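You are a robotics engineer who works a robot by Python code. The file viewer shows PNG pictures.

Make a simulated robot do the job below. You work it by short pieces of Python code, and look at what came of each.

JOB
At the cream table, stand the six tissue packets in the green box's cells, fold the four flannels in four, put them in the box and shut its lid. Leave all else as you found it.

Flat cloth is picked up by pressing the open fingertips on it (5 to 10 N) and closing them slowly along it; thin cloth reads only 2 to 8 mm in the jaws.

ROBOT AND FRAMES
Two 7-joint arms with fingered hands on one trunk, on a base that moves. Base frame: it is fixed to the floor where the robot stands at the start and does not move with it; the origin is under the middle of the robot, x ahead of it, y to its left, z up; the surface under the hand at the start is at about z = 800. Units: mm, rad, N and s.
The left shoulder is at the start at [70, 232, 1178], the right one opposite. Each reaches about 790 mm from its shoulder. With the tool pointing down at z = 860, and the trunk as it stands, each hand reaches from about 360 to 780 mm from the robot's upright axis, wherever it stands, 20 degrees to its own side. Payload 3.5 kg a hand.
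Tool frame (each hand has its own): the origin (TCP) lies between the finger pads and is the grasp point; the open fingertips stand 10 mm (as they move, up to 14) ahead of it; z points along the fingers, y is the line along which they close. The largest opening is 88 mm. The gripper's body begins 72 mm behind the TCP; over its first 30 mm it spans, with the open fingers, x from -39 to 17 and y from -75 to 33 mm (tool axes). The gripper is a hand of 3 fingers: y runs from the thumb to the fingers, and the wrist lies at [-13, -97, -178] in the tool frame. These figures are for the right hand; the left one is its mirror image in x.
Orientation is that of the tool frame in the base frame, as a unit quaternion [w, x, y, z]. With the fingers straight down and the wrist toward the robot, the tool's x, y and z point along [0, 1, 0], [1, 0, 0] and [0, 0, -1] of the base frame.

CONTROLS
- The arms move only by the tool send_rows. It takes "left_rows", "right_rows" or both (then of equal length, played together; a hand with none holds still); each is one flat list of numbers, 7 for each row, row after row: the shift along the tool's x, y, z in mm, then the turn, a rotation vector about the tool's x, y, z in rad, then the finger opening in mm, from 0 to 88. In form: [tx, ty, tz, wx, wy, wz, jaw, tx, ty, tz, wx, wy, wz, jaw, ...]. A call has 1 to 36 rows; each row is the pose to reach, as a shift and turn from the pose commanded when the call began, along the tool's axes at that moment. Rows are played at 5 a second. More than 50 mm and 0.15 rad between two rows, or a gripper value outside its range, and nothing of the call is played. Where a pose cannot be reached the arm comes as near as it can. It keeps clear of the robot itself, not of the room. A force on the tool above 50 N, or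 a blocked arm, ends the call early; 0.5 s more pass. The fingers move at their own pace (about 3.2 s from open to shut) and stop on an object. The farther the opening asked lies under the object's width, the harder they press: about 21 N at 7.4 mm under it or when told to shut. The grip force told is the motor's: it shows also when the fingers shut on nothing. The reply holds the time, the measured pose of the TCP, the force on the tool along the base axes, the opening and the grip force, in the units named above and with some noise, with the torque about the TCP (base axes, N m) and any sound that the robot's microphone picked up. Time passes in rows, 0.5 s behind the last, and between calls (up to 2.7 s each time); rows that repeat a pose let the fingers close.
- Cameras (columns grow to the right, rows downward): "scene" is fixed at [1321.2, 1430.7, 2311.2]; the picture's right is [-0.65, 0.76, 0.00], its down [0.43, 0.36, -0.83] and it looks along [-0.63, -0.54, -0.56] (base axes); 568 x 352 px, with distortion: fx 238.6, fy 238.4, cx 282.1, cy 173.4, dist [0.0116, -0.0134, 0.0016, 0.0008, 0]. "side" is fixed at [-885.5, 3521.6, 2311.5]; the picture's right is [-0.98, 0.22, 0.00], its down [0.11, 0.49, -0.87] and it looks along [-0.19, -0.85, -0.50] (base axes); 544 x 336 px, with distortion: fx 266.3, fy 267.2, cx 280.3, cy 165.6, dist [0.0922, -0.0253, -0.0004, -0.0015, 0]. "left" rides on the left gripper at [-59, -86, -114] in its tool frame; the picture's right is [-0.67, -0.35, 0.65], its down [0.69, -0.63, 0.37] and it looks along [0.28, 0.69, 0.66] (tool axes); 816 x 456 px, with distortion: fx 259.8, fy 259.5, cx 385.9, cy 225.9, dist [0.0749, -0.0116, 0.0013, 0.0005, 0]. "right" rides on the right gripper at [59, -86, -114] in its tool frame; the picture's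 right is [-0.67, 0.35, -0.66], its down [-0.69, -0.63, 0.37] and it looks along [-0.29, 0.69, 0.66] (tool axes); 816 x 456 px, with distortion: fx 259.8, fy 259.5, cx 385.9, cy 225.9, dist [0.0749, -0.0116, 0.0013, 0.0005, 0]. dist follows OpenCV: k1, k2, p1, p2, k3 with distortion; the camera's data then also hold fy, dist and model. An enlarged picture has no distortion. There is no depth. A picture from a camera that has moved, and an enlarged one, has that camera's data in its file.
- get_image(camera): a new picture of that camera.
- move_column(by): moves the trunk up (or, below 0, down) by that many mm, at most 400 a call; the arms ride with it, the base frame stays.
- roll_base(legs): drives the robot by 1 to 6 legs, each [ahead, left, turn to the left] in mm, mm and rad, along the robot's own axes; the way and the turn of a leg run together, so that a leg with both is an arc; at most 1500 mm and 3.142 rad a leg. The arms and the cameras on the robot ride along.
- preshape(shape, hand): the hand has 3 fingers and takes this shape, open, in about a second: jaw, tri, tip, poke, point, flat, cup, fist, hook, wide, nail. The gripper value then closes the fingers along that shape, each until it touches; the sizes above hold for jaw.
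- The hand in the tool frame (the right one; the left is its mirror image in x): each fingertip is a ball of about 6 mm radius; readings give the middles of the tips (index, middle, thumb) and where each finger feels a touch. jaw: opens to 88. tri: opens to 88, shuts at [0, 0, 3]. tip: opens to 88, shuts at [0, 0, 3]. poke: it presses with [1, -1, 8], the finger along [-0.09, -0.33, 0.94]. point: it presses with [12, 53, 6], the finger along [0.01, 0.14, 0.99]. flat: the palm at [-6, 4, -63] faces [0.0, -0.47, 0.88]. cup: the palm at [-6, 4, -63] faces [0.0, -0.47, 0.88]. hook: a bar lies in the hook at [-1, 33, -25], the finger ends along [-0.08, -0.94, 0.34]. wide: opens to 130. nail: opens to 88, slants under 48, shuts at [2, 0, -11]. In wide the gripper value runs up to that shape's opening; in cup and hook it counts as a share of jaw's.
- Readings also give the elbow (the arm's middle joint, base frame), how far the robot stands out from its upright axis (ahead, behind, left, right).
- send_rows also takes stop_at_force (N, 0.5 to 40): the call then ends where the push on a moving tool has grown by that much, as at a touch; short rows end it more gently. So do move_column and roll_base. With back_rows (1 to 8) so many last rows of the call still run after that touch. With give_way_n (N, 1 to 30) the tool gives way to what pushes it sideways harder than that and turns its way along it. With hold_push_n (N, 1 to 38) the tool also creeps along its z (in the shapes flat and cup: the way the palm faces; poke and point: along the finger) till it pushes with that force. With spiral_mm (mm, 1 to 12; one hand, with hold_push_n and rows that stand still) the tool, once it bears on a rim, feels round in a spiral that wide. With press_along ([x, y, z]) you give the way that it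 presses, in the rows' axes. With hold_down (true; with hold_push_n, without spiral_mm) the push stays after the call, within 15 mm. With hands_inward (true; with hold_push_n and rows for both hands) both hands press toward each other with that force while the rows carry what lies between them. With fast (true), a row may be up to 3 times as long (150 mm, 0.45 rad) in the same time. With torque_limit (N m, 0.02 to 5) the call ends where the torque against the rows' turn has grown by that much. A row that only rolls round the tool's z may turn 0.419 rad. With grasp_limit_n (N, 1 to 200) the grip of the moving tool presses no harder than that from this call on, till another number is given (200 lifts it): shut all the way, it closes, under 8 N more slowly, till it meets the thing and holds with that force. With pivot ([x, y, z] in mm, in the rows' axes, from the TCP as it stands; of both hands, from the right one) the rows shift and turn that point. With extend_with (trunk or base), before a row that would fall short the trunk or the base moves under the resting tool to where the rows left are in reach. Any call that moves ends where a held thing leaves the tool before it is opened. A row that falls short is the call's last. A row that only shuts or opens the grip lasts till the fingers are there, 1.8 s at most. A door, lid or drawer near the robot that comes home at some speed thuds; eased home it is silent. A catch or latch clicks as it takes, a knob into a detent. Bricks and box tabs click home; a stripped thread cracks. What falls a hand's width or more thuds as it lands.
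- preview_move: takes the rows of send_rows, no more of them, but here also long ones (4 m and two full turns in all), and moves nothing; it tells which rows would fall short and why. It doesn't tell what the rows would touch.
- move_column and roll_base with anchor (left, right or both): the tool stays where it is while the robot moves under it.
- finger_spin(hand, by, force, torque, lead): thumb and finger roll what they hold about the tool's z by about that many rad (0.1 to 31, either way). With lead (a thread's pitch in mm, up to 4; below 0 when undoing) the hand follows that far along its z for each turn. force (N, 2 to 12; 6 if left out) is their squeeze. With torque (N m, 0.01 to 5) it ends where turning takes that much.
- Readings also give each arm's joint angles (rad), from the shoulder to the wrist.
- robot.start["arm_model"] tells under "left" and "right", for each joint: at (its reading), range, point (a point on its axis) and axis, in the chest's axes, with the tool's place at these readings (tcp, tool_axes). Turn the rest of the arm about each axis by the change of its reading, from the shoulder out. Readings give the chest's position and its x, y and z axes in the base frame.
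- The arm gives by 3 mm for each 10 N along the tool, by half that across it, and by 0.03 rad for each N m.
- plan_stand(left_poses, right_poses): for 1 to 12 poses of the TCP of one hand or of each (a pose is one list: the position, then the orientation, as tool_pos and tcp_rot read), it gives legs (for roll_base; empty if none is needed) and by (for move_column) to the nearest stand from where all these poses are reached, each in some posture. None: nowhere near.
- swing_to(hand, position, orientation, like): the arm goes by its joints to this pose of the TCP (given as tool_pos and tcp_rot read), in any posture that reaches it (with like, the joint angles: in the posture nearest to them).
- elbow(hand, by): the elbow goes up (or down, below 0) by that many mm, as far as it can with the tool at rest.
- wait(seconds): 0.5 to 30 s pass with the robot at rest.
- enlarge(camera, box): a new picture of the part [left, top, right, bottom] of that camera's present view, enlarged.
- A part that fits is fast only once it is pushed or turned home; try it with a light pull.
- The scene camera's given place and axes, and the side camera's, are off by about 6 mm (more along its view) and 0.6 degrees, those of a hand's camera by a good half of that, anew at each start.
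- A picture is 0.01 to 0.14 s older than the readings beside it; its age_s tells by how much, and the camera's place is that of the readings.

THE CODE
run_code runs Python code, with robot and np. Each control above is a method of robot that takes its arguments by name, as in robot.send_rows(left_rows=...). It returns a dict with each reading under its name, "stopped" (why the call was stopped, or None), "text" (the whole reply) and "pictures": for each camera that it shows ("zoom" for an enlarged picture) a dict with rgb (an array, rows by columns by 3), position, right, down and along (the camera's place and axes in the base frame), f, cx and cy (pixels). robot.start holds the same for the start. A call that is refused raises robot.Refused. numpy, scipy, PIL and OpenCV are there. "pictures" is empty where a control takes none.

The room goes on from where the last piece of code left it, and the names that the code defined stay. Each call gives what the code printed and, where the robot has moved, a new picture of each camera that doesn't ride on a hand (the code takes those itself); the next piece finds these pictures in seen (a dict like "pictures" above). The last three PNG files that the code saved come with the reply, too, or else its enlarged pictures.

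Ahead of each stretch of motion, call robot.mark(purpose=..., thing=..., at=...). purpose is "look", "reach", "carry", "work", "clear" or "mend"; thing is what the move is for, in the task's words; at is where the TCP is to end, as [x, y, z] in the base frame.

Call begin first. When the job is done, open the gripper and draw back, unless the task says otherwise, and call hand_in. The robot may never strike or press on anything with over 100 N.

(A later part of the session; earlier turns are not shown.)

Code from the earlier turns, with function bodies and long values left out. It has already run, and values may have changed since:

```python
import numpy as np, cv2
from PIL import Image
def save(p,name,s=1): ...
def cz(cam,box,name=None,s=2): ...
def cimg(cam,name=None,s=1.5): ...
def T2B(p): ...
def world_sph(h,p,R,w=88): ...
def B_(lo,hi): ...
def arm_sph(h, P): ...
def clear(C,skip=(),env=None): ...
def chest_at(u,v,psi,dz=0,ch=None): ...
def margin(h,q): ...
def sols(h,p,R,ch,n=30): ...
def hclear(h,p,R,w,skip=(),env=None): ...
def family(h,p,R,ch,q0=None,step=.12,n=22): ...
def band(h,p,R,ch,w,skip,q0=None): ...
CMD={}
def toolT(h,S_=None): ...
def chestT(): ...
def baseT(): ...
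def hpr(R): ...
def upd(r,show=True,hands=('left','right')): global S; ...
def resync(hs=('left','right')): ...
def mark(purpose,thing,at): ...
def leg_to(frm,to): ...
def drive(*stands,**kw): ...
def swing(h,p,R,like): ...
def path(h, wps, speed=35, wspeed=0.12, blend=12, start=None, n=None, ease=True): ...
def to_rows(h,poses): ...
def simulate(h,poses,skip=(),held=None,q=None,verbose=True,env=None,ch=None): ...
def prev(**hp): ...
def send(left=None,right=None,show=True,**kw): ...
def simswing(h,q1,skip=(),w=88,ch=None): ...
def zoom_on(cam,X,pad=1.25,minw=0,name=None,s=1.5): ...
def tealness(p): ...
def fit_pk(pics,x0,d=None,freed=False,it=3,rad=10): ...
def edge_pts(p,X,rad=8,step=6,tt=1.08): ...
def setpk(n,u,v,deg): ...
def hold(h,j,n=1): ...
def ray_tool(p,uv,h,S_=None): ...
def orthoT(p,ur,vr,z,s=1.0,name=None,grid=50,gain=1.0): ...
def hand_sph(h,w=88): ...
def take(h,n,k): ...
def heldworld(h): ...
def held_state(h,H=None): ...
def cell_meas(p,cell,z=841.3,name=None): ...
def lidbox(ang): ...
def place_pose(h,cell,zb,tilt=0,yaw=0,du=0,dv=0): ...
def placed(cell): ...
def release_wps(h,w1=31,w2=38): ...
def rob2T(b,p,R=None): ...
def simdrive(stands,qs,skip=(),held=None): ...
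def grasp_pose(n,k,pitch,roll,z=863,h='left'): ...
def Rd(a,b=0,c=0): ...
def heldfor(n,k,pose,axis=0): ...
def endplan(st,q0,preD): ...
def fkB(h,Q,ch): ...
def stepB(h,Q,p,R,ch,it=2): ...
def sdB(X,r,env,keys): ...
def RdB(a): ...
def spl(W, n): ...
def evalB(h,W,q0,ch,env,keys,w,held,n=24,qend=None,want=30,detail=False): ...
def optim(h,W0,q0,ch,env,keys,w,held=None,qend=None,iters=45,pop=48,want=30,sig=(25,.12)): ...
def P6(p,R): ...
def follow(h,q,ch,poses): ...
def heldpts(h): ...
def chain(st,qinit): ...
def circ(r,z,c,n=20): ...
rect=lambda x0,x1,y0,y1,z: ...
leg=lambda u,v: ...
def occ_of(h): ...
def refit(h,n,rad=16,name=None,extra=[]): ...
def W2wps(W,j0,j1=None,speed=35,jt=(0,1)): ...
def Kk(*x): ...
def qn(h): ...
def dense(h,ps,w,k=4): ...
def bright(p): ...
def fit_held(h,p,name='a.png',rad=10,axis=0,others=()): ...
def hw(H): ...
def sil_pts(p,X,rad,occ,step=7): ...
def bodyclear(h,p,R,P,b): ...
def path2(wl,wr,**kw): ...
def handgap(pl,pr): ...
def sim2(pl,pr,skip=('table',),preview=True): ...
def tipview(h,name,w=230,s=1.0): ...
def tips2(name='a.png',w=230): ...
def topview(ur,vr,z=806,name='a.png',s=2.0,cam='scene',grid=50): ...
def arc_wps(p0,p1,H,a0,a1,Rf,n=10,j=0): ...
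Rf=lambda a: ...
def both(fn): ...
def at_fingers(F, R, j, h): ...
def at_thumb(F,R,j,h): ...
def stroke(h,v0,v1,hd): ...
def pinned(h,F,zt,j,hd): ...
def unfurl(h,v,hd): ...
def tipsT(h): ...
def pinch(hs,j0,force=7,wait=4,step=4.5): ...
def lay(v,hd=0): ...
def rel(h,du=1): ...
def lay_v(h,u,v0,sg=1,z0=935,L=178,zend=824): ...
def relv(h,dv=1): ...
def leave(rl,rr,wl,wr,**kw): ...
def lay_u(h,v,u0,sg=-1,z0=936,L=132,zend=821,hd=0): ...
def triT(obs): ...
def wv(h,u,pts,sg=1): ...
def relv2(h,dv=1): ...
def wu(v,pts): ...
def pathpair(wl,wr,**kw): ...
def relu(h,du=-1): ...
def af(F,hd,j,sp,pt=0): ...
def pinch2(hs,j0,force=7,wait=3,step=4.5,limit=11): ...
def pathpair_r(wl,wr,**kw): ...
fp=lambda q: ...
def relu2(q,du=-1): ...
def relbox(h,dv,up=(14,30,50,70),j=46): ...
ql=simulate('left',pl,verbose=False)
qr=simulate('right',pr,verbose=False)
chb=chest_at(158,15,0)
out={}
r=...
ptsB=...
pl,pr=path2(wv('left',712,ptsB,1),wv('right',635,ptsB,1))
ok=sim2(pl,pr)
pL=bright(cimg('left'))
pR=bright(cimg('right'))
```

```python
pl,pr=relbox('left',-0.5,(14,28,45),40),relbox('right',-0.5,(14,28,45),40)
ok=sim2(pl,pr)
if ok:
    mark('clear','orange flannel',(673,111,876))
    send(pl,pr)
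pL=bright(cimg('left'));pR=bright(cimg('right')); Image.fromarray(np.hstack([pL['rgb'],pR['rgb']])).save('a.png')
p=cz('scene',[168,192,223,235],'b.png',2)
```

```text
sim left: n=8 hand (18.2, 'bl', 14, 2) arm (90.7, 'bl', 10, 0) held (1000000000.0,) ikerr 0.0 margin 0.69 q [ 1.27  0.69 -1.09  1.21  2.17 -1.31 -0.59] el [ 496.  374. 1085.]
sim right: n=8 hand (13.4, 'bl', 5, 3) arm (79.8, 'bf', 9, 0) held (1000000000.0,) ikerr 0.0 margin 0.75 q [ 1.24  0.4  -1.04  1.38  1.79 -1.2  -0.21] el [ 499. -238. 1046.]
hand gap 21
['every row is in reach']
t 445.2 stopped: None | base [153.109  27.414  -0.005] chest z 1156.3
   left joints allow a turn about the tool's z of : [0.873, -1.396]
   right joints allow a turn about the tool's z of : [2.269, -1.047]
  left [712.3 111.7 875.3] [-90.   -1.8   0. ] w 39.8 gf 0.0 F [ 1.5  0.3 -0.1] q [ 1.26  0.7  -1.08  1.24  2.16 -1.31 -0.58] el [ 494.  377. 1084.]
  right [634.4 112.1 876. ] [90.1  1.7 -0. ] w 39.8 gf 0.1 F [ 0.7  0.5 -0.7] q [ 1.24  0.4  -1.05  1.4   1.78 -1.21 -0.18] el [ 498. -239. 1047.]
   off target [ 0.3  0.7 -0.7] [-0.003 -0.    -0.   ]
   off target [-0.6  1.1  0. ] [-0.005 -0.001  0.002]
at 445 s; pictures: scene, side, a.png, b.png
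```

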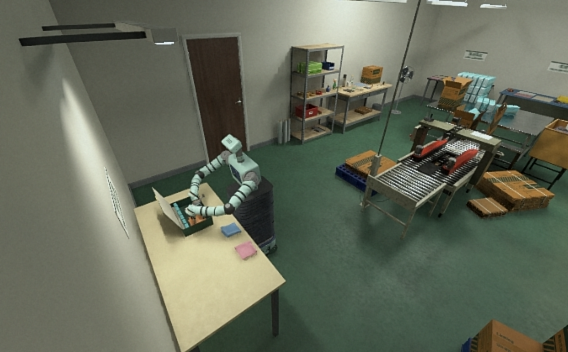

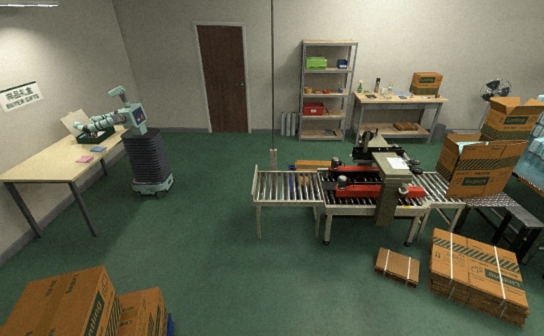

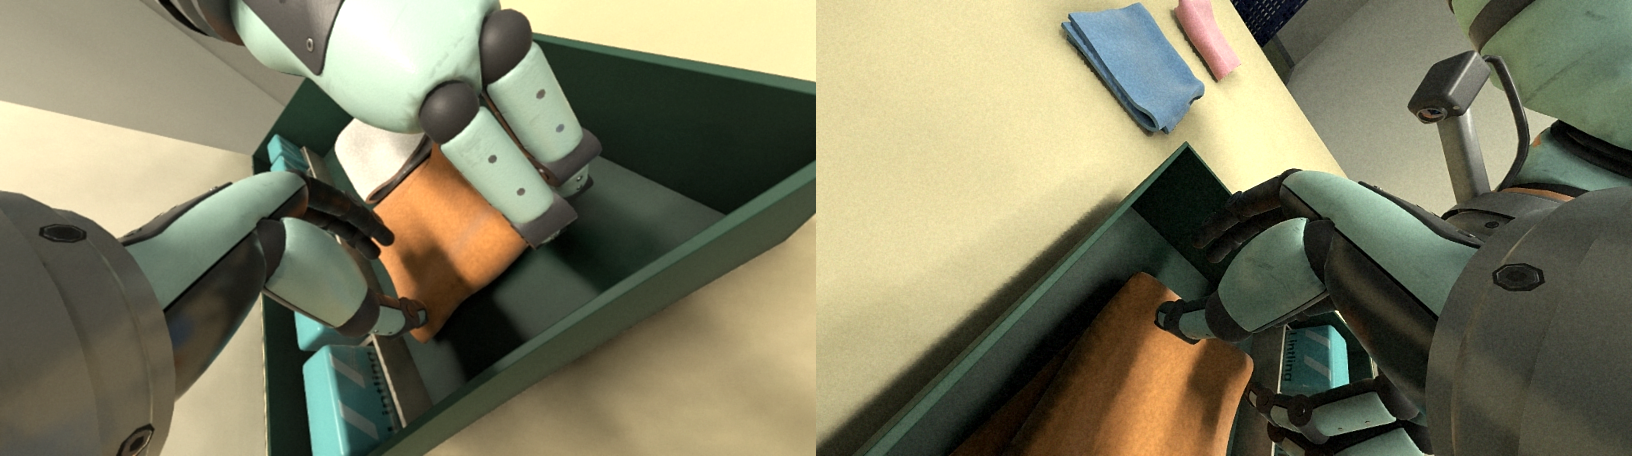

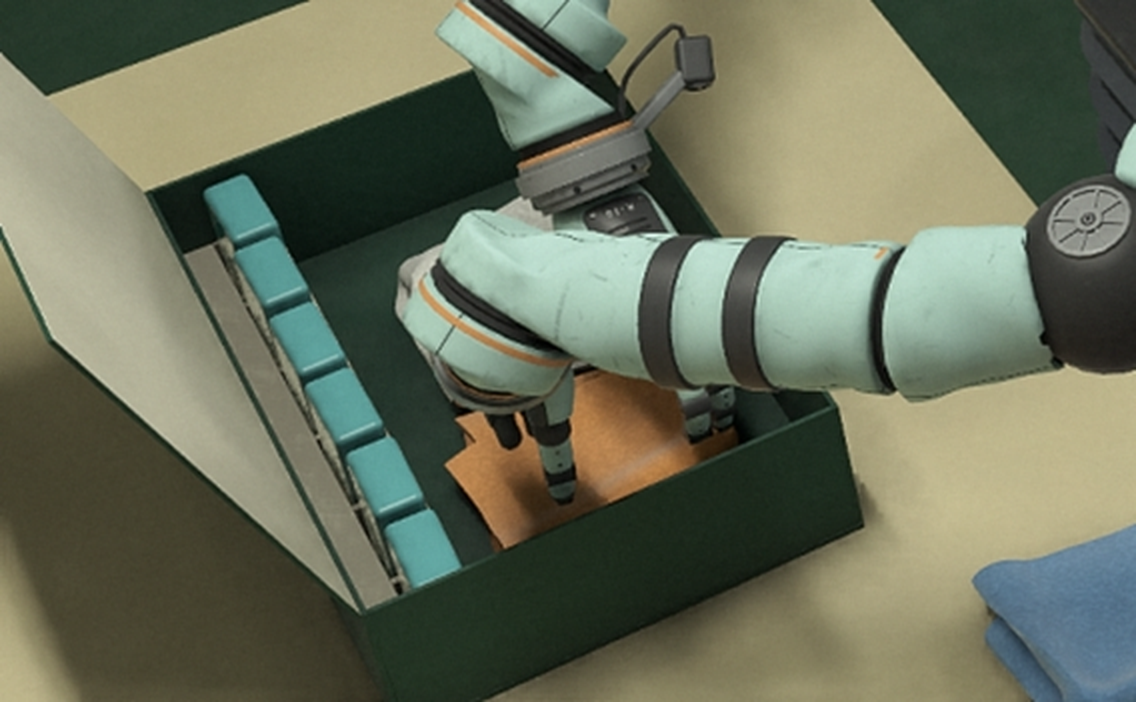

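```python
wl=[((712,118,912),Rd(-90,0),40,18),((690,140,928),None,40,24),((652,135,928),None,40,24),((634,70,922),None,40,26)]
wr=[((634,100,912),Rd(90,0),40,18),((655,25,928),None,40,24),((698,15,928),None,40,24),((714,70,922),None,40,26)]
pl,pr=path2(wl,wr)
ok=sim2(pl,pr)
print([handgap([a_],[b_]) for a_,b_ in zip(pl,pr)])
pb=topview((410,590),(250,430),z=818,name='a.png',s=3.5,grid=25)
zb=cz('right',[230,0,410,150],'b.png',1.6)
```

```text
sim left: n=11 hand (23.6, 'bl', 13, 0) arm (130.3, 'lid', 10, 0) held (1000000000.0,) ikerr 0.0 margin 0.62 q [ 1.29  0.82 -1.11  1.67  2.04 -1.19 -0.26] el [ 487.  406. 1104.]
sim right: n=11 hand (22.6, 'bl', 4, 0) arm (122.3, 'bf', 7, 0) held (1000000000.0,) ikerr 0.0 margin 0.79 q [ 1.38  0.39 -0.96  1.04  2.04 -1.39 -0.41] el [ 516. -222. 1088.]
hand gap 4
['every row is in reach']
[23, 25, 22, 15, 10, 4, 9, 17, 19, 20, 24]
at 445 s; pictures: scene, side, a.png, b.png
```

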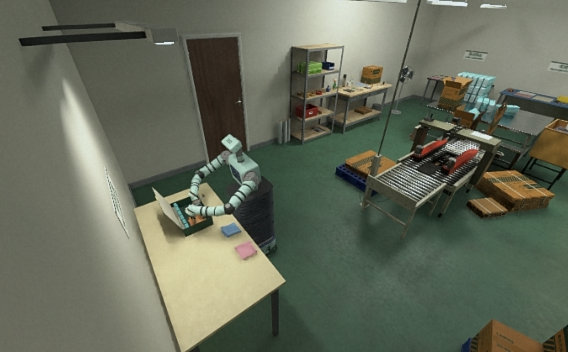

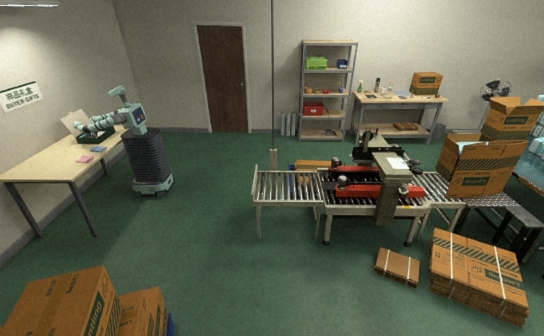

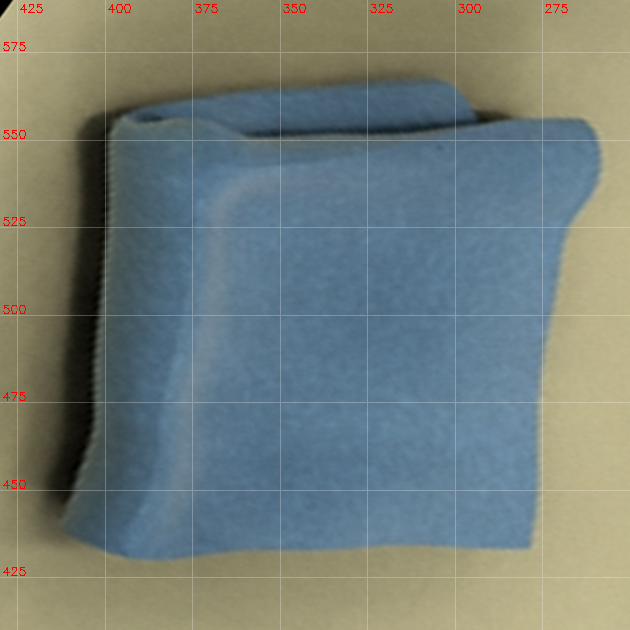

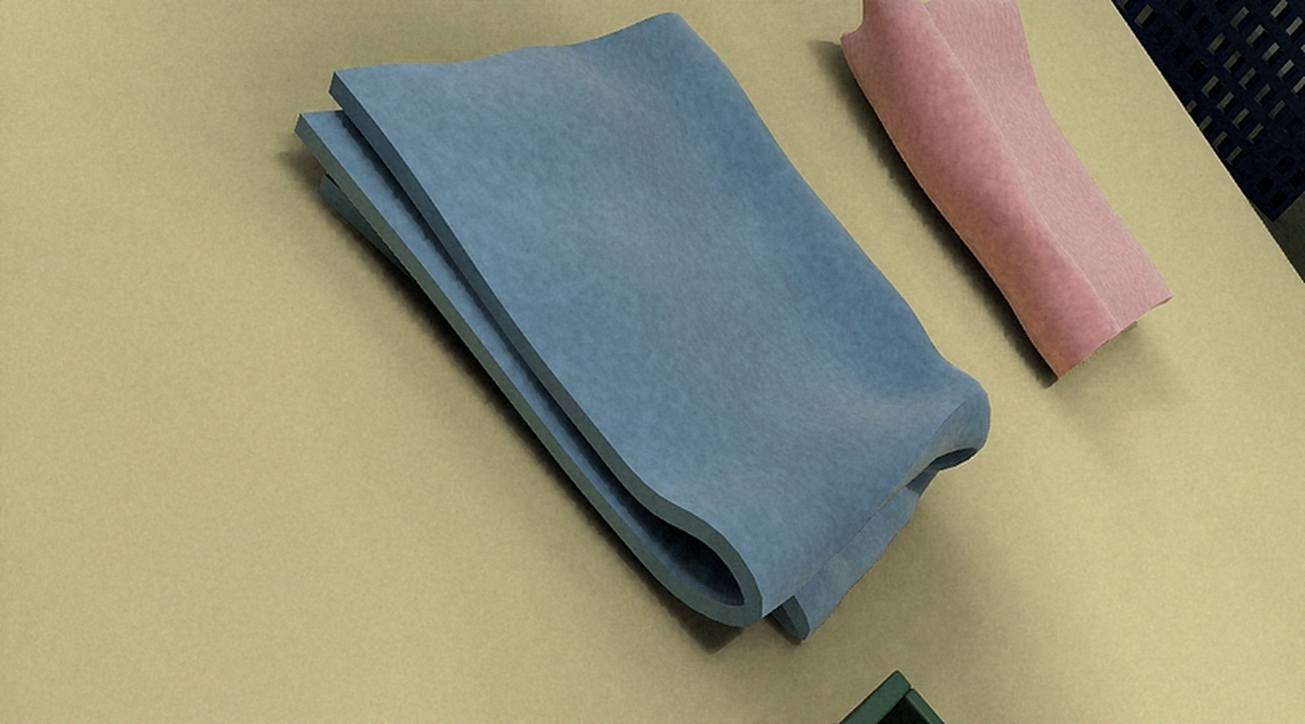

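```python
wl=[((712,122,910),Rd(-90,0),38,18),((700,162,928),None,38,26),((642,162,928),None,38,26),((634,72,922),Rd(-90,4),38,28)]
wr=[((634,98,910),Rd(90,0),38,18),((646,10,928),None,38,26),((706,10,928),None,38,26),((714,72,922),Rd(90,-4),38,28)]
pl,pr=pathpair(wl,wr)
ok=sim2(pl,pr)
print([handgap([a_],[b_]) for a_,b_ in zip(pl,pr)])
if ok and handgap(pl,pr)>=18:
    mark('reach','blue flannel',(498,383,822))
    r=send(pl,pr,show=False)
    simdrive([(-23,338,0)],{h:qn(h) for h in('left','right')})
    if not r['stopped']: r=drive((-23,338,0))
    pL=cimg('left');pR=cimg('right'); Image.fromarray(np.hstack([pL['rgb'],pR['rgb']])).save('a.png')
    p=cz('scene',[168,192,223,235],'b.png',2)
    orthoT(p,(570,780),(-200,180),822,2.6,'c.png',grid=25,gain=1.3)
```

```text
sim left: n=11 hand (23.2, 'bl', 13, 0) arm (131.2, 'lid', 10, 0) held (1000000000.0,) ikerr 0.0 margin 0.59 q [ 1.23  0.84 -1.06  1.68  2.06 -1.15 -0.33] el [ 480.  415. 1093.]
sim right: n=11 hand (22.8, 'bl', 5, 0) arm (122.0, 'bf', 7, 0) held (1000000000.0,) ikerr 0.0 margin 0.76 q [ 1.43  0.36 -1.    1.01  2.03 -1.43 -0.37] el [ 518. -210. 1098.]
hand gap 22
['every row is in reach']
[22, 23, 24, 37, 50, 50, 56, 42, 30, 23, 24]
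left (24.2, 'bl', 2, [112.1, 100.0, -0.0])
right (23.3, 'bl', 0, [112.1, 100.0, -0.0])
body (47.4, 'table', 3, [147.3, 37.8, -0.0])
t 451.2 stopped: None | base [-24.065 331.757  -0.003] chest z 1156.3
  left [456.8 378.2 922.3] [-90.1   4.3   0. ] w 38.4 gf 0.1 F [ 2.  -1.3 -0.5] q [ 1.25  0.86 -1.09  1.69  2.08 -1.13 -0.34] el [ 300.  721. 1100.]
  right [537.2 377.2 921.9] [90.2 -4.3  0.1] w 37.9 gf 0.1 F [ 0.8 -0.6  0. ] q [ 1.43  0.36 -1.    1.02  2.02 -1.44 -0.35] el [ 341.   92. 1098.]
at 451 s; pictures: scene, side, a.png, b.png, c.png
```

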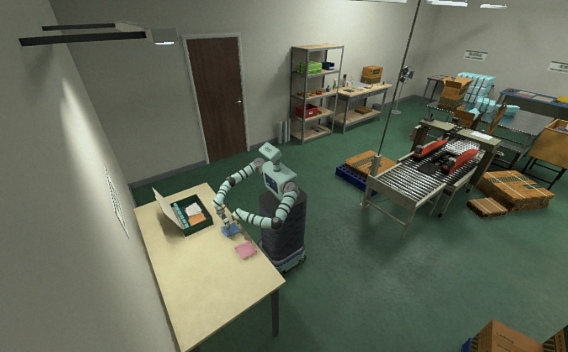

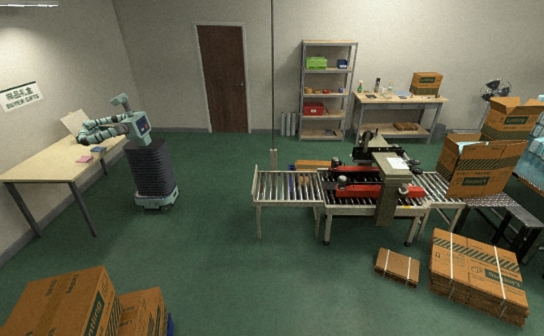

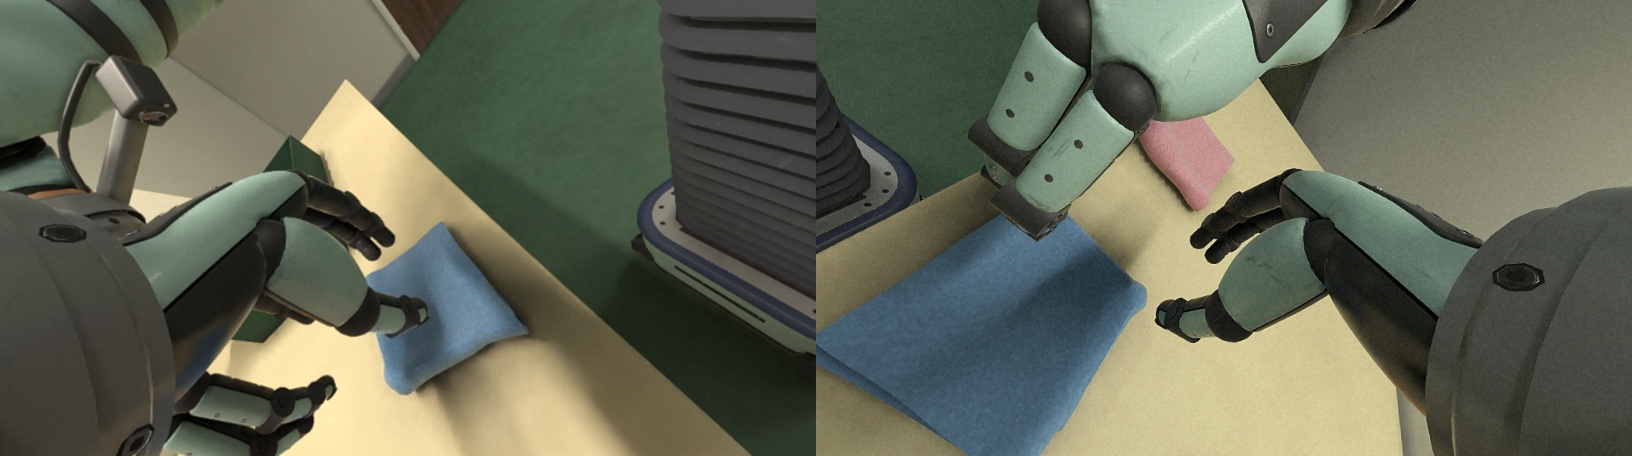

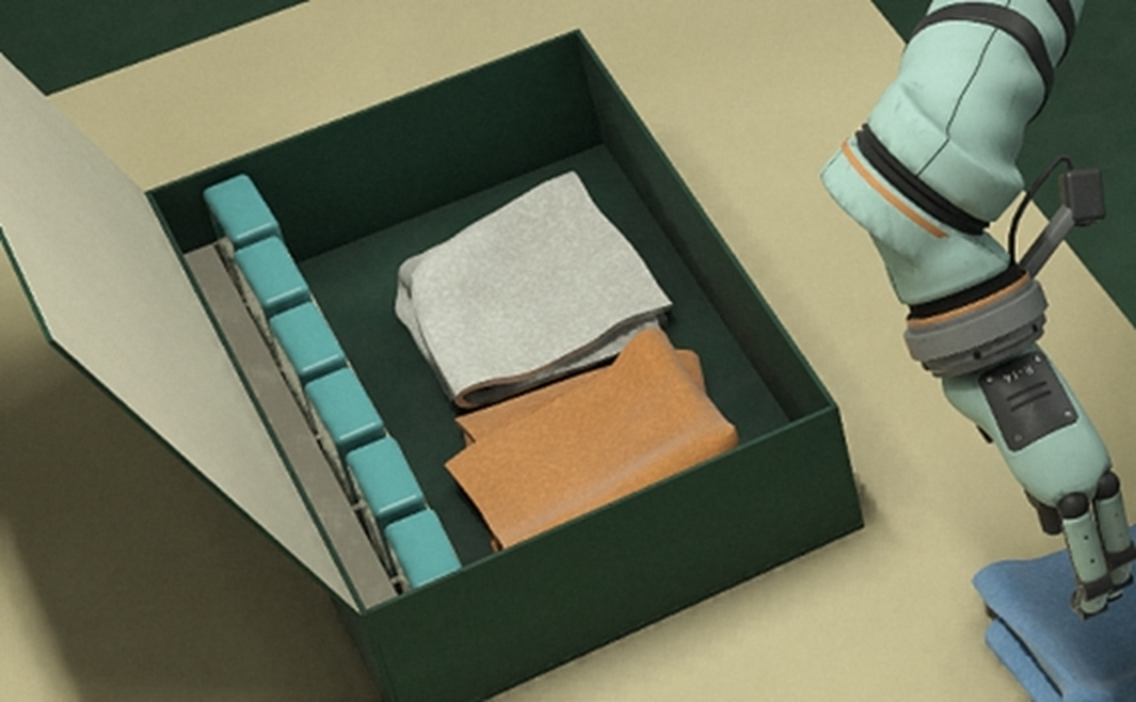

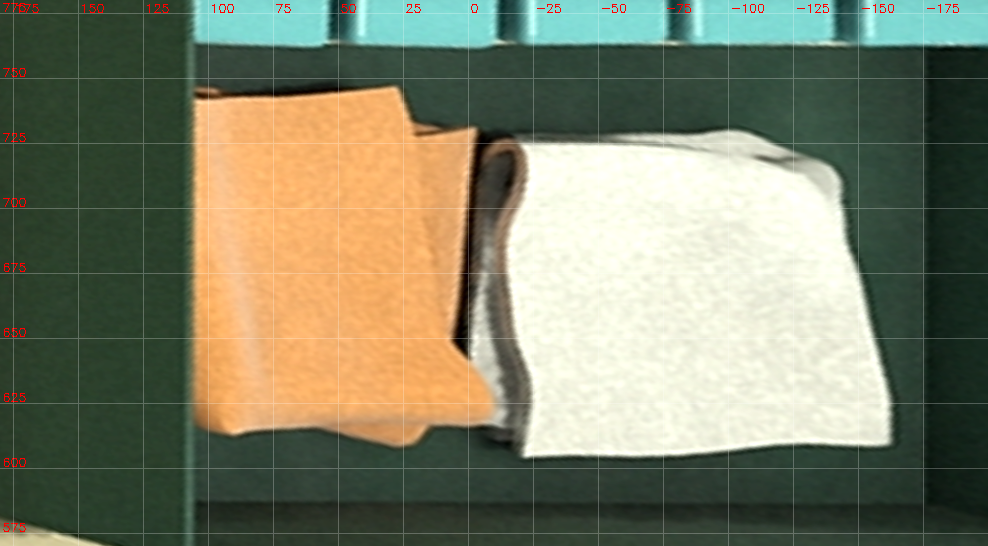

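```python
import inspect
print(toolT('left'), toolT('right'), baseT())
```

```text
(array([456.796, 378.241, 922.3  ]), array([[ 1.   , -0.002,  0.   ],
       [-0.002, -0.997, -0.074],
       [ 0.   ,  0.074, -0.997]])) (array([537.171, 377.176, 921.9  ]), array([[-1.   , -0.004, -0.002],
       [-0.004,  0.997, -0.075],
       [ 0.002, -0.075, -0.997]])) [-24.065 331.757  -0.003]
at 451 s; pictures: none, as the robot has not moved
```

```python
pl_=cimg('left'); pr_=cimg('right')
orthoT(pl_,(400,620),(240,440),815,3.0,'a.png',20)
orthoT(pr_,(400,620),(240,440),815,3.0,'b.png',20)
topview((380,840),(-220,700),812,'c.png',1.3)
print(tipsT('left'),tipsT('right'))
```

```text
[[451.6 353.8 921.4]
 [465.3 353.  921.1]
 [457.2 403.7 917.4]] [[531.5 402.  915.9]
 [547.5 402.1 917.1]
 [538.3 351.  921.5]]
at 451 s; pictures: a.png, b.png, c.png
```

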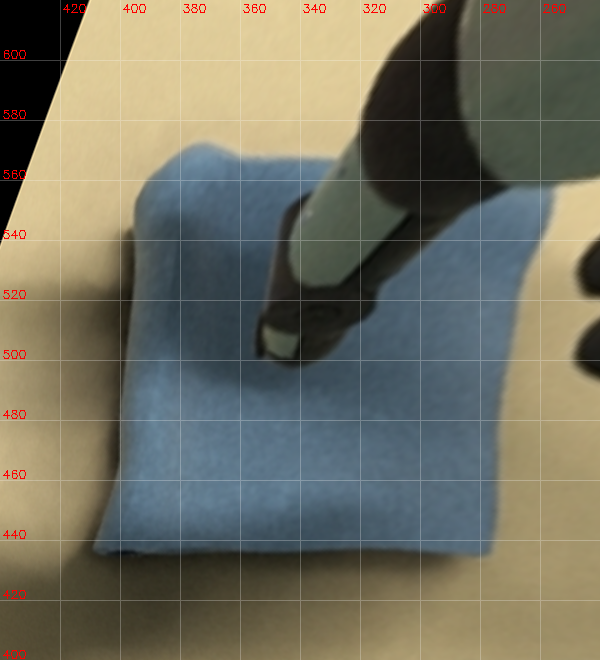

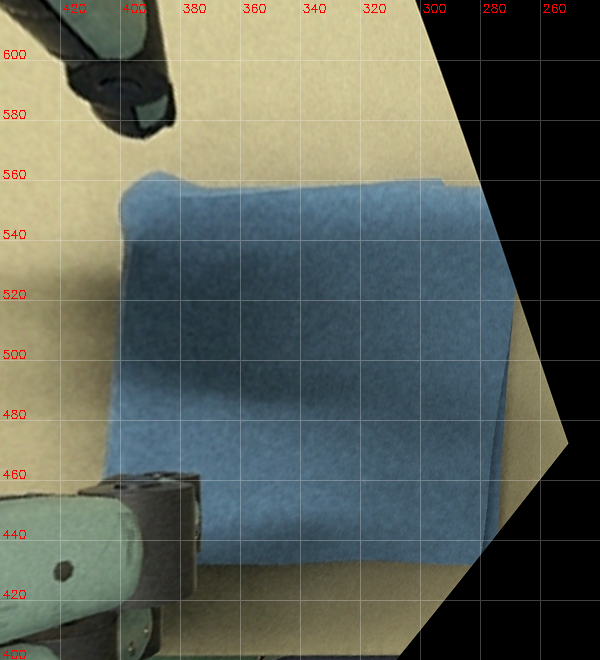

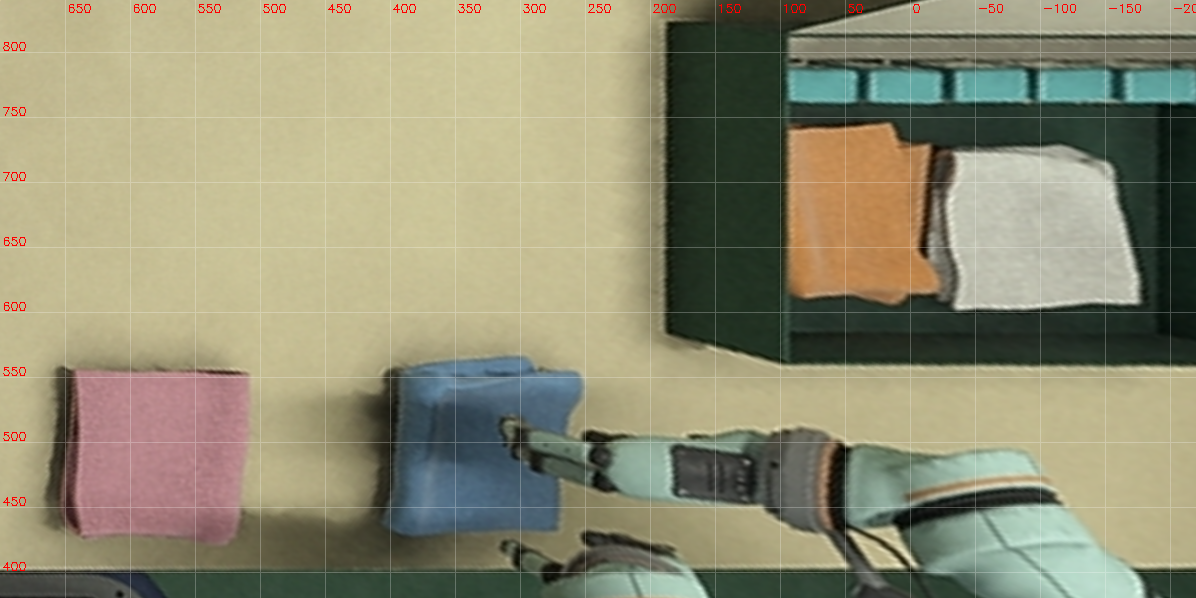

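```python
mark('reach','blue flannel',[498,383,812])
wl=[(np.array([458,382.5,880]),CMD['left'][1],38,35),(np.array([458,382.5,828]),CMD['left'][1],38,22)]
wr=[(np.array([538,384.5,880]),CMD['right'][1],38,35),(np.array([538,384.5,828]),CMD['right'][1],38,22)]
pl,pr=pathpair(wl,wr)
ok=sim2(pl,pr)
if ok:
    send(left=pl,right=pr)
    pinch2(('left','right'),38,7,wait=4,limit=200)
    a=cimg('left'); b=cimg('right'); save(bright(a['rgb']),'a.png'); save(bright(b['rgb']),'b.png')
    cz('scene',[200,210,285,275],'c.png',1)
```

```text
sim left: n=5 hand (188.4, 'bf', 10, 2) arm (331.9, 'bf', 10, 4) held (1000000000.0,) ikerr 0.0 margin 0.8 q [ 1.09  0.75 -1.11  1.54  1.97 -1.04 -0.53] el [ 289.  710. 1044.]
sim right: n=5 hand (126.4, 'bl', 20, 4) arm (128.6, 'bl', 10, 4) held (1000000000.0,) ikerr 0.0 margin 0.62 q [ 1.32  0.22 -1.01  0.78  1.93 -1.3  -0.59] el [ 327.  126. 1055.]
hand gap 24
['every row is in reach']
t 453.2 stopped: None | base [-24.065 331.757  -0.003] chest z 1156.2
   left joints allow a turn about the tool's z of : [1.222, -2.443]
   right joints allow a turn about the tool's z of : [1.396, -0.175]
  left [458.5 381.5 827.9] [-90.1   4.2  -0.1] w 38.4 gf 0.1 F [ 2.1 -1.   1.6] q [ 1.08  0.76 -1.11  1.56  1.96 -1.04 -0.52] el [ 287.  709. 1045.]
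  right [538.  384.8 828.6] [90.1 -4.3  0.2] w 37.8 gf 0.0 F [-0.1 -1.9  0.6] q [ 1.31  0.22 -1.    0.81  1.91 -1.31 -0.56] el [ 326.  122. 1054.]
   off target [ 0.5 -1.  -0.1] [ 0.002  0.002 -0.   ]
   off target [0.  0.3 0.6] [-0.     0.002 -0.002]
t 458.7 stopped: None | base [-24.065 331.757  -0.003] chest z 1156.3
   left_mean force : [1.37, -1.23, 5.18]
   right_mean force : [-0.2, -0.81, 5.12]
   left joints allow a turn about the tool's z of : [1.222, -2.443]
   right joints allow a turn about the tool's z of : [1.396, -0.175]
  left [457.6 379.2 819.7] [-90.1   4.4   0.1] w 14.1 gf 21.3 F [ 2.2 -1.3  7.4] q [ 1.07  0.74 -1.1   1.54  1.95 -1.03 -0.55] el [ 286.  706. 1039.]
  right [537.  384.2 818.5] [90.2 -4.2  0.1] w 12.5 gf 20.7 F [-0.6  0.1  6.9] q [ 1.3   0.2  -1.    0.77  1.9  -1.3  -0.6 ] el [ 324.  127. 1049.]
   off target [-0.4 -3.3 -8.3] [-0.002 -0.002  0.   ]
   off target [-1.  -0.3 -9.5] [ 0.002  0.    -0.   ]
left tips [[454.3, 368.0, 819.0], [467.6, 364.6, 818.1], [458.9, 384.8, 819.1]]
right tips [[533.3, 395.0, 815.4], [545.8, 397.7, 814.1], [535.9, 374.6, 818.5]]
Traceback (most recent call last):
  File "code184", line 9, in <module>
    a=cimg('left'); b=cimg('right'); save(bright(a['rgb']),'a.png'); save(bright(b['rgb']),'b.png')
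                                          ~~~~~~^^^^^^^^^^
  File "code50", line 6, in bright
    p2=dict(p); g=min(2.5,100/np.median(p['rgb'])); p2['rgb']=np.clip(p['rgb']*max(1,g),0,255).astype(np.uint8); return p2
ValueError: dictionary update sequence element #0 has length 816; 2 is required
at 459 s; pictures: scene, side
```

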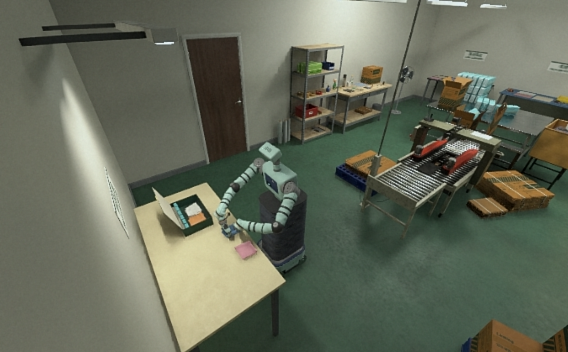

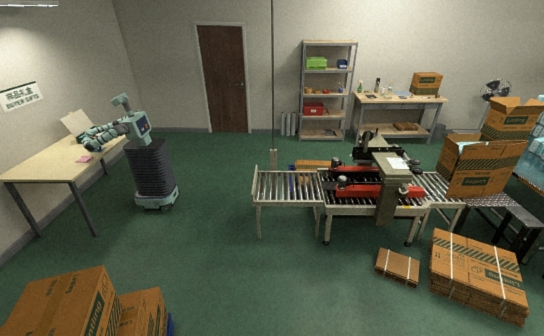

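```python
a=cimg('left'); b=cimg('right'); save(bright(a),'a.png'); save(bright(b),'b.png')
cz('scene',[200,210,285,275],'c.png',1)
```

```text
at 459 s; pictures: a.png, b.png, c.png
```

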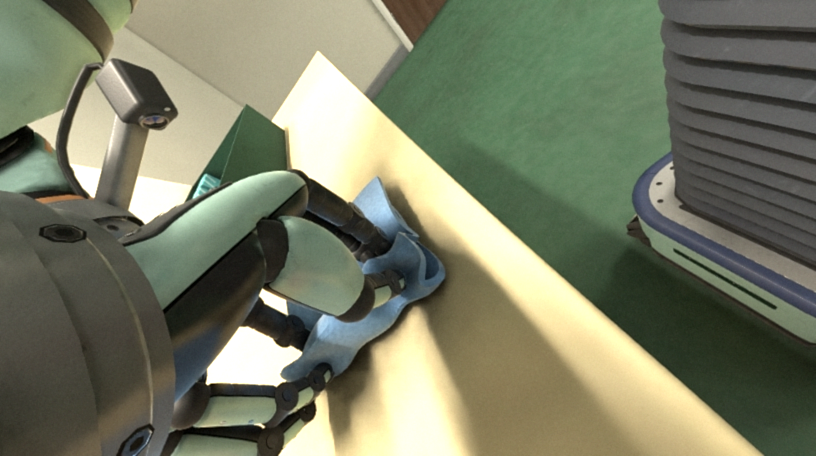

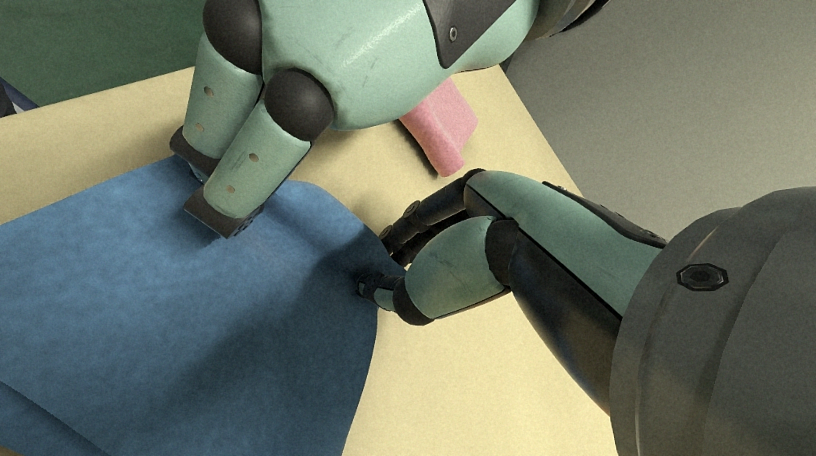

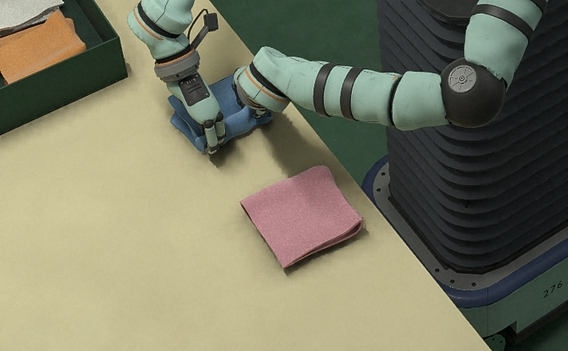

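```python
a=cz('left',[260,160,480,400],'a.png',1.5)
b=cz('right',[150,130,450,360],'b.png',1.5)
zoom_on('scene',T2B([[430,260,802],[570,420,802],[430,420,860],[570,260,860]]),name='c.png',s=1.5)
```

```text
at 459 s; pictures: a.png, b.png, c.png
```

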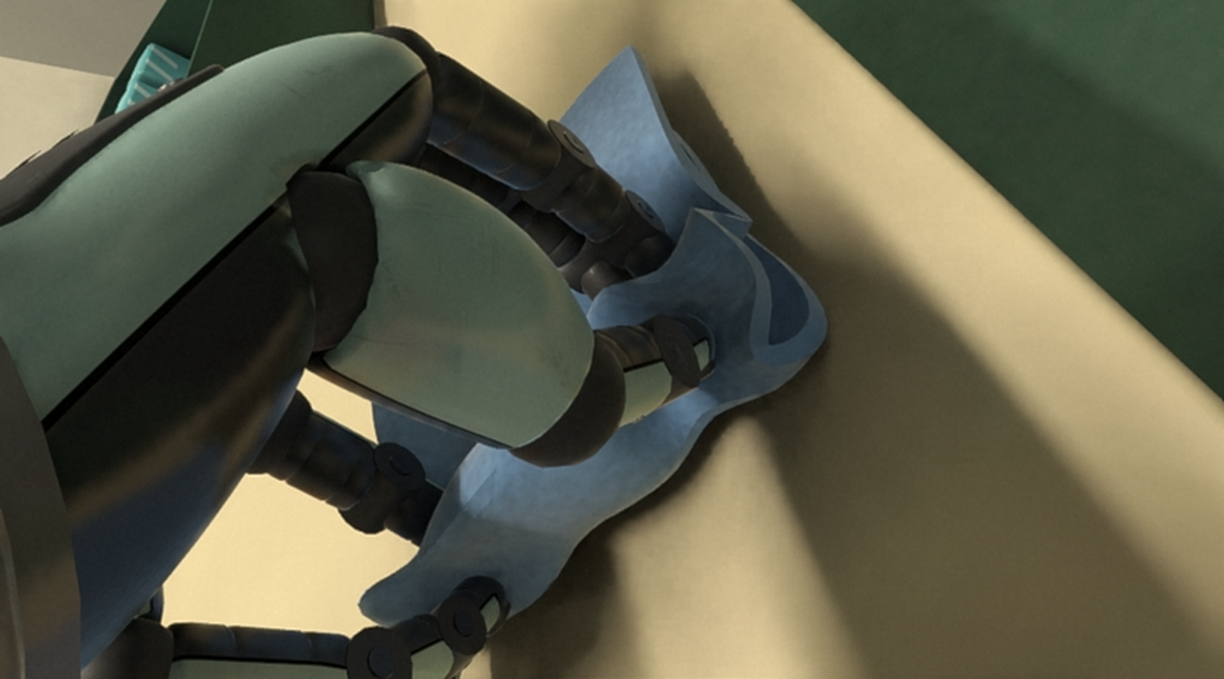

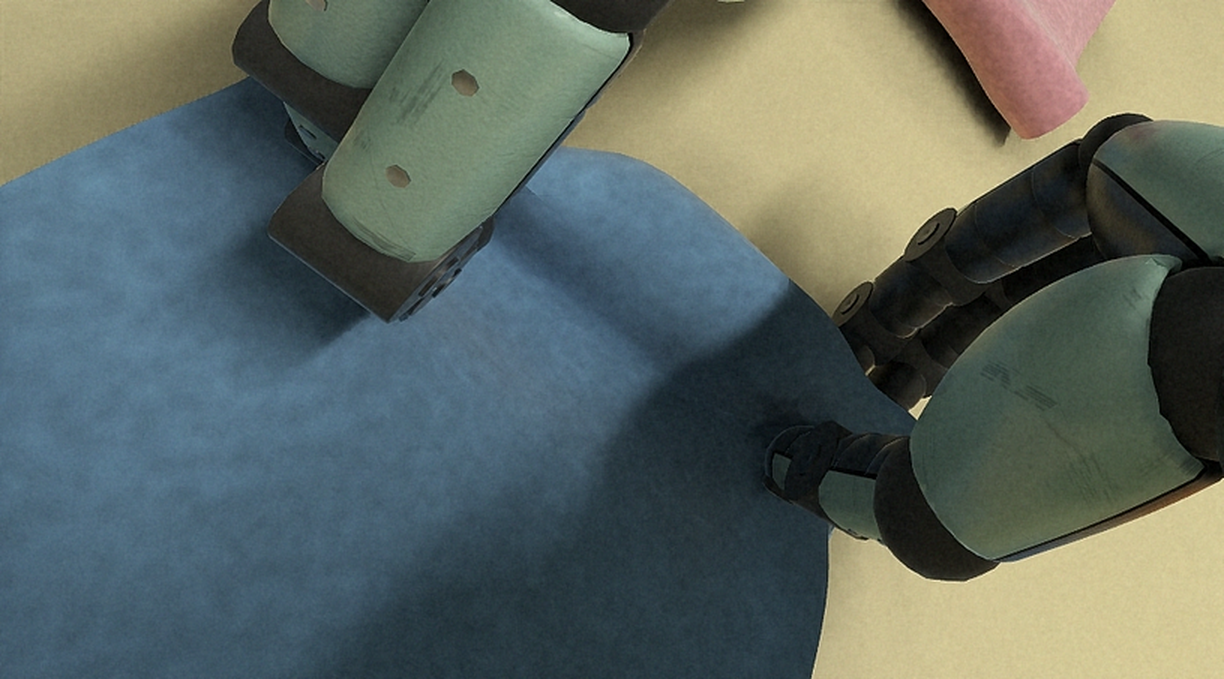

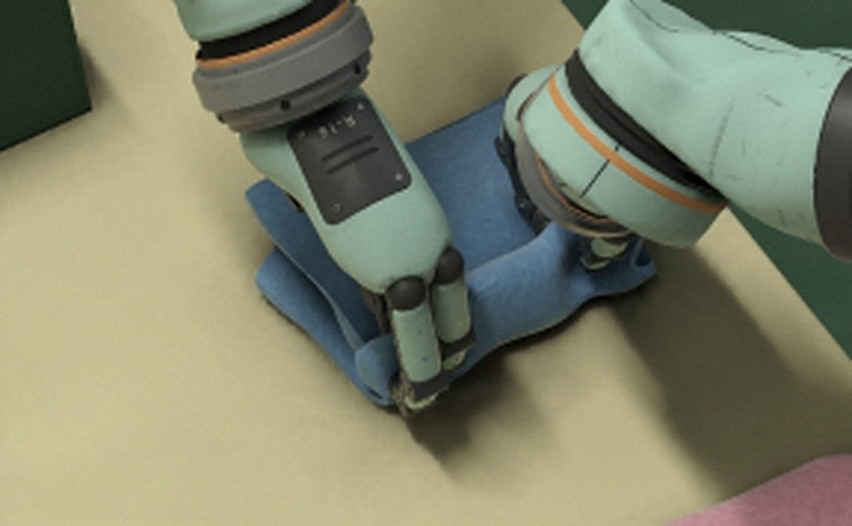

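```python
mark('carry','blue flannel',[675,112,850])
RL0=Rd(-90,0); RR0=Rd(90,0)
wl=[(np.array([458.5,378,835]),CMD['left'][1],0,8),(np.array([459,370,880]),RL0,0,18),(np.array([459,352,955]),RL0,0,24)]
wr=[(np.array([536.5,381,835]),CMD['right'][1],0,8),(np.array([536.5,371,880]),RR0,0,18),(np.array([536.5,352,955]),RR0,0,24)]
pl,pr=pathpair(wl,wr)
ok=sim2(pl,pr)
if ok:
    send(left=pl,right=pr)
    X=T2B([[420,300,802],[580,420,802],[420,420,965],[580,300,965],[420,300,965],[580,420,965]])
    zoom_on('scene',X,name='a.png',s=1.5); zoom_on('side',X,name='b.png',s=1.5)
    a=cimg('left'); b=cimg('right'); Image.fromarray(np.vstack([bright(a)['rgb'],bright(b)['rgb']])).save('c.png')
```

```text
sim left: n=10 hand (181.6, 'bl', 10, 6) arm (326.8, 'bl', 10, 0) held (1000000000.0,) ikerr 0.0 margin 0.77 q [ 1.38  0.79 -1.12  1.64  2.09 -1.22 -0.2 ] el [ 320.  693. 1125.]
sim right: n=10 hand (119.4, 'bf', 20, 0) arm (122.2, 'bf', 10, 0) held (1000000000.0,) ikerr 0.0 margin 0.6 q [ 1.4   0.46 -0.92  1.12  2.08 -1.47 -0.35] el [ 339.   62. 1101.]
hand gap 22
['every row is in reach']
t 461.3 stopped: None | base [-24.065 331.757  -0.003] chest z 1156.2
   left joints allow a turn about the tool's z of : [1.222, -2.793]
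   right joints allow a turn about the tool's z of : [1.396, -0.524]
  left [459.7 353.1 954.3] [-89.9  -0.3  -0.4] w 6.0 gf 20.7 F [ 1.9 -0.1 -2.1] q [ 1.38  0.8  -1.11  1.66  2.08 -1.23 -0.18] el [ 319.  693. 1126.]
  right [537.8 351.6 954.7] [90.  -0.1 -0. ] w 9.7 gf 21.3 F [-0.4 -1.3 -0.8] q [ 1.39  0.46 -0.91  1.14  2.07 -1.48 -0.32] el [ 338.   58. 1099.]
   off target [ 0.7  1.1 -0.7] [0.005 0.007 0.002]
   off target [ 1.3 -0.4 -0.3] [-0.002 -0.    -0.   ]
at 462 s; pictures: scene, side, a.png, b.png, c.png
```

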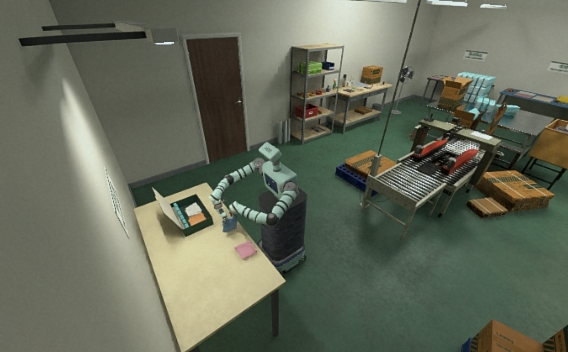

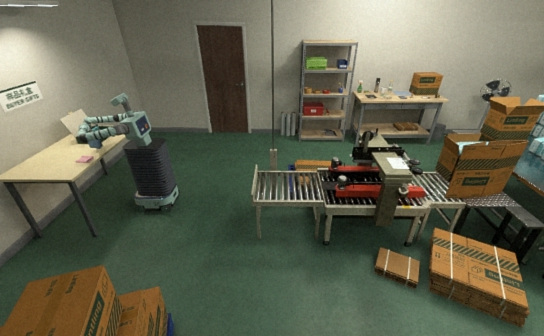

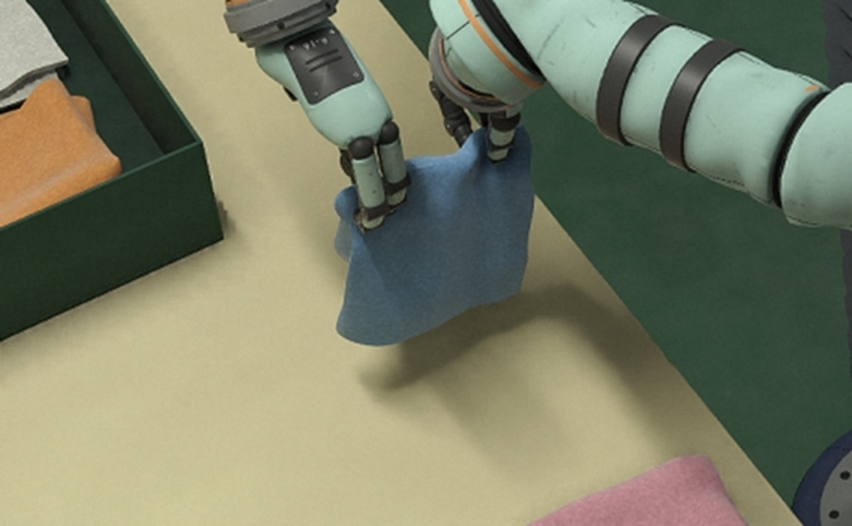

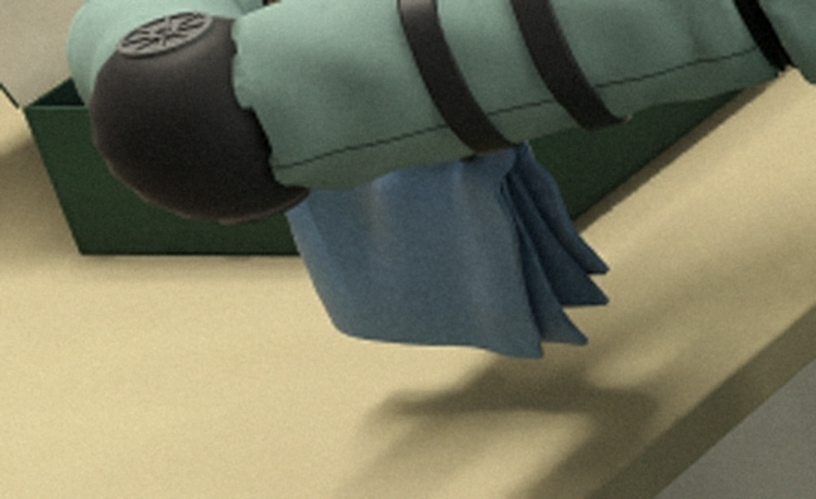

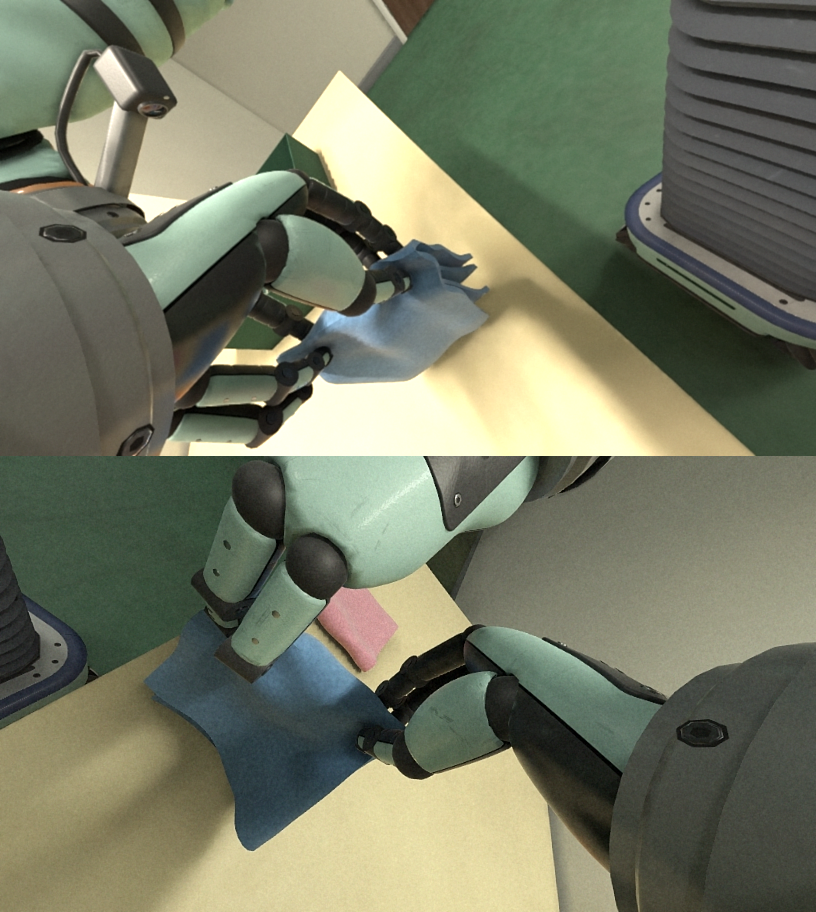

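```python
X=T2B([[420,300,802],[580,420,802],[420,420,965],[580,300,965],[420,300,965],[580,420,965]])
ps=zoom_on('scene',X,name='a.png',s=1.5); pd=zoom_on('side',X,name='b.png',s=1.5)
pz=cz('left',[380,220,520,340],'c.png',1.5); prr=cimg('right')
```

```text
at 464 s; pictures: a.png, b.png, c.png
```

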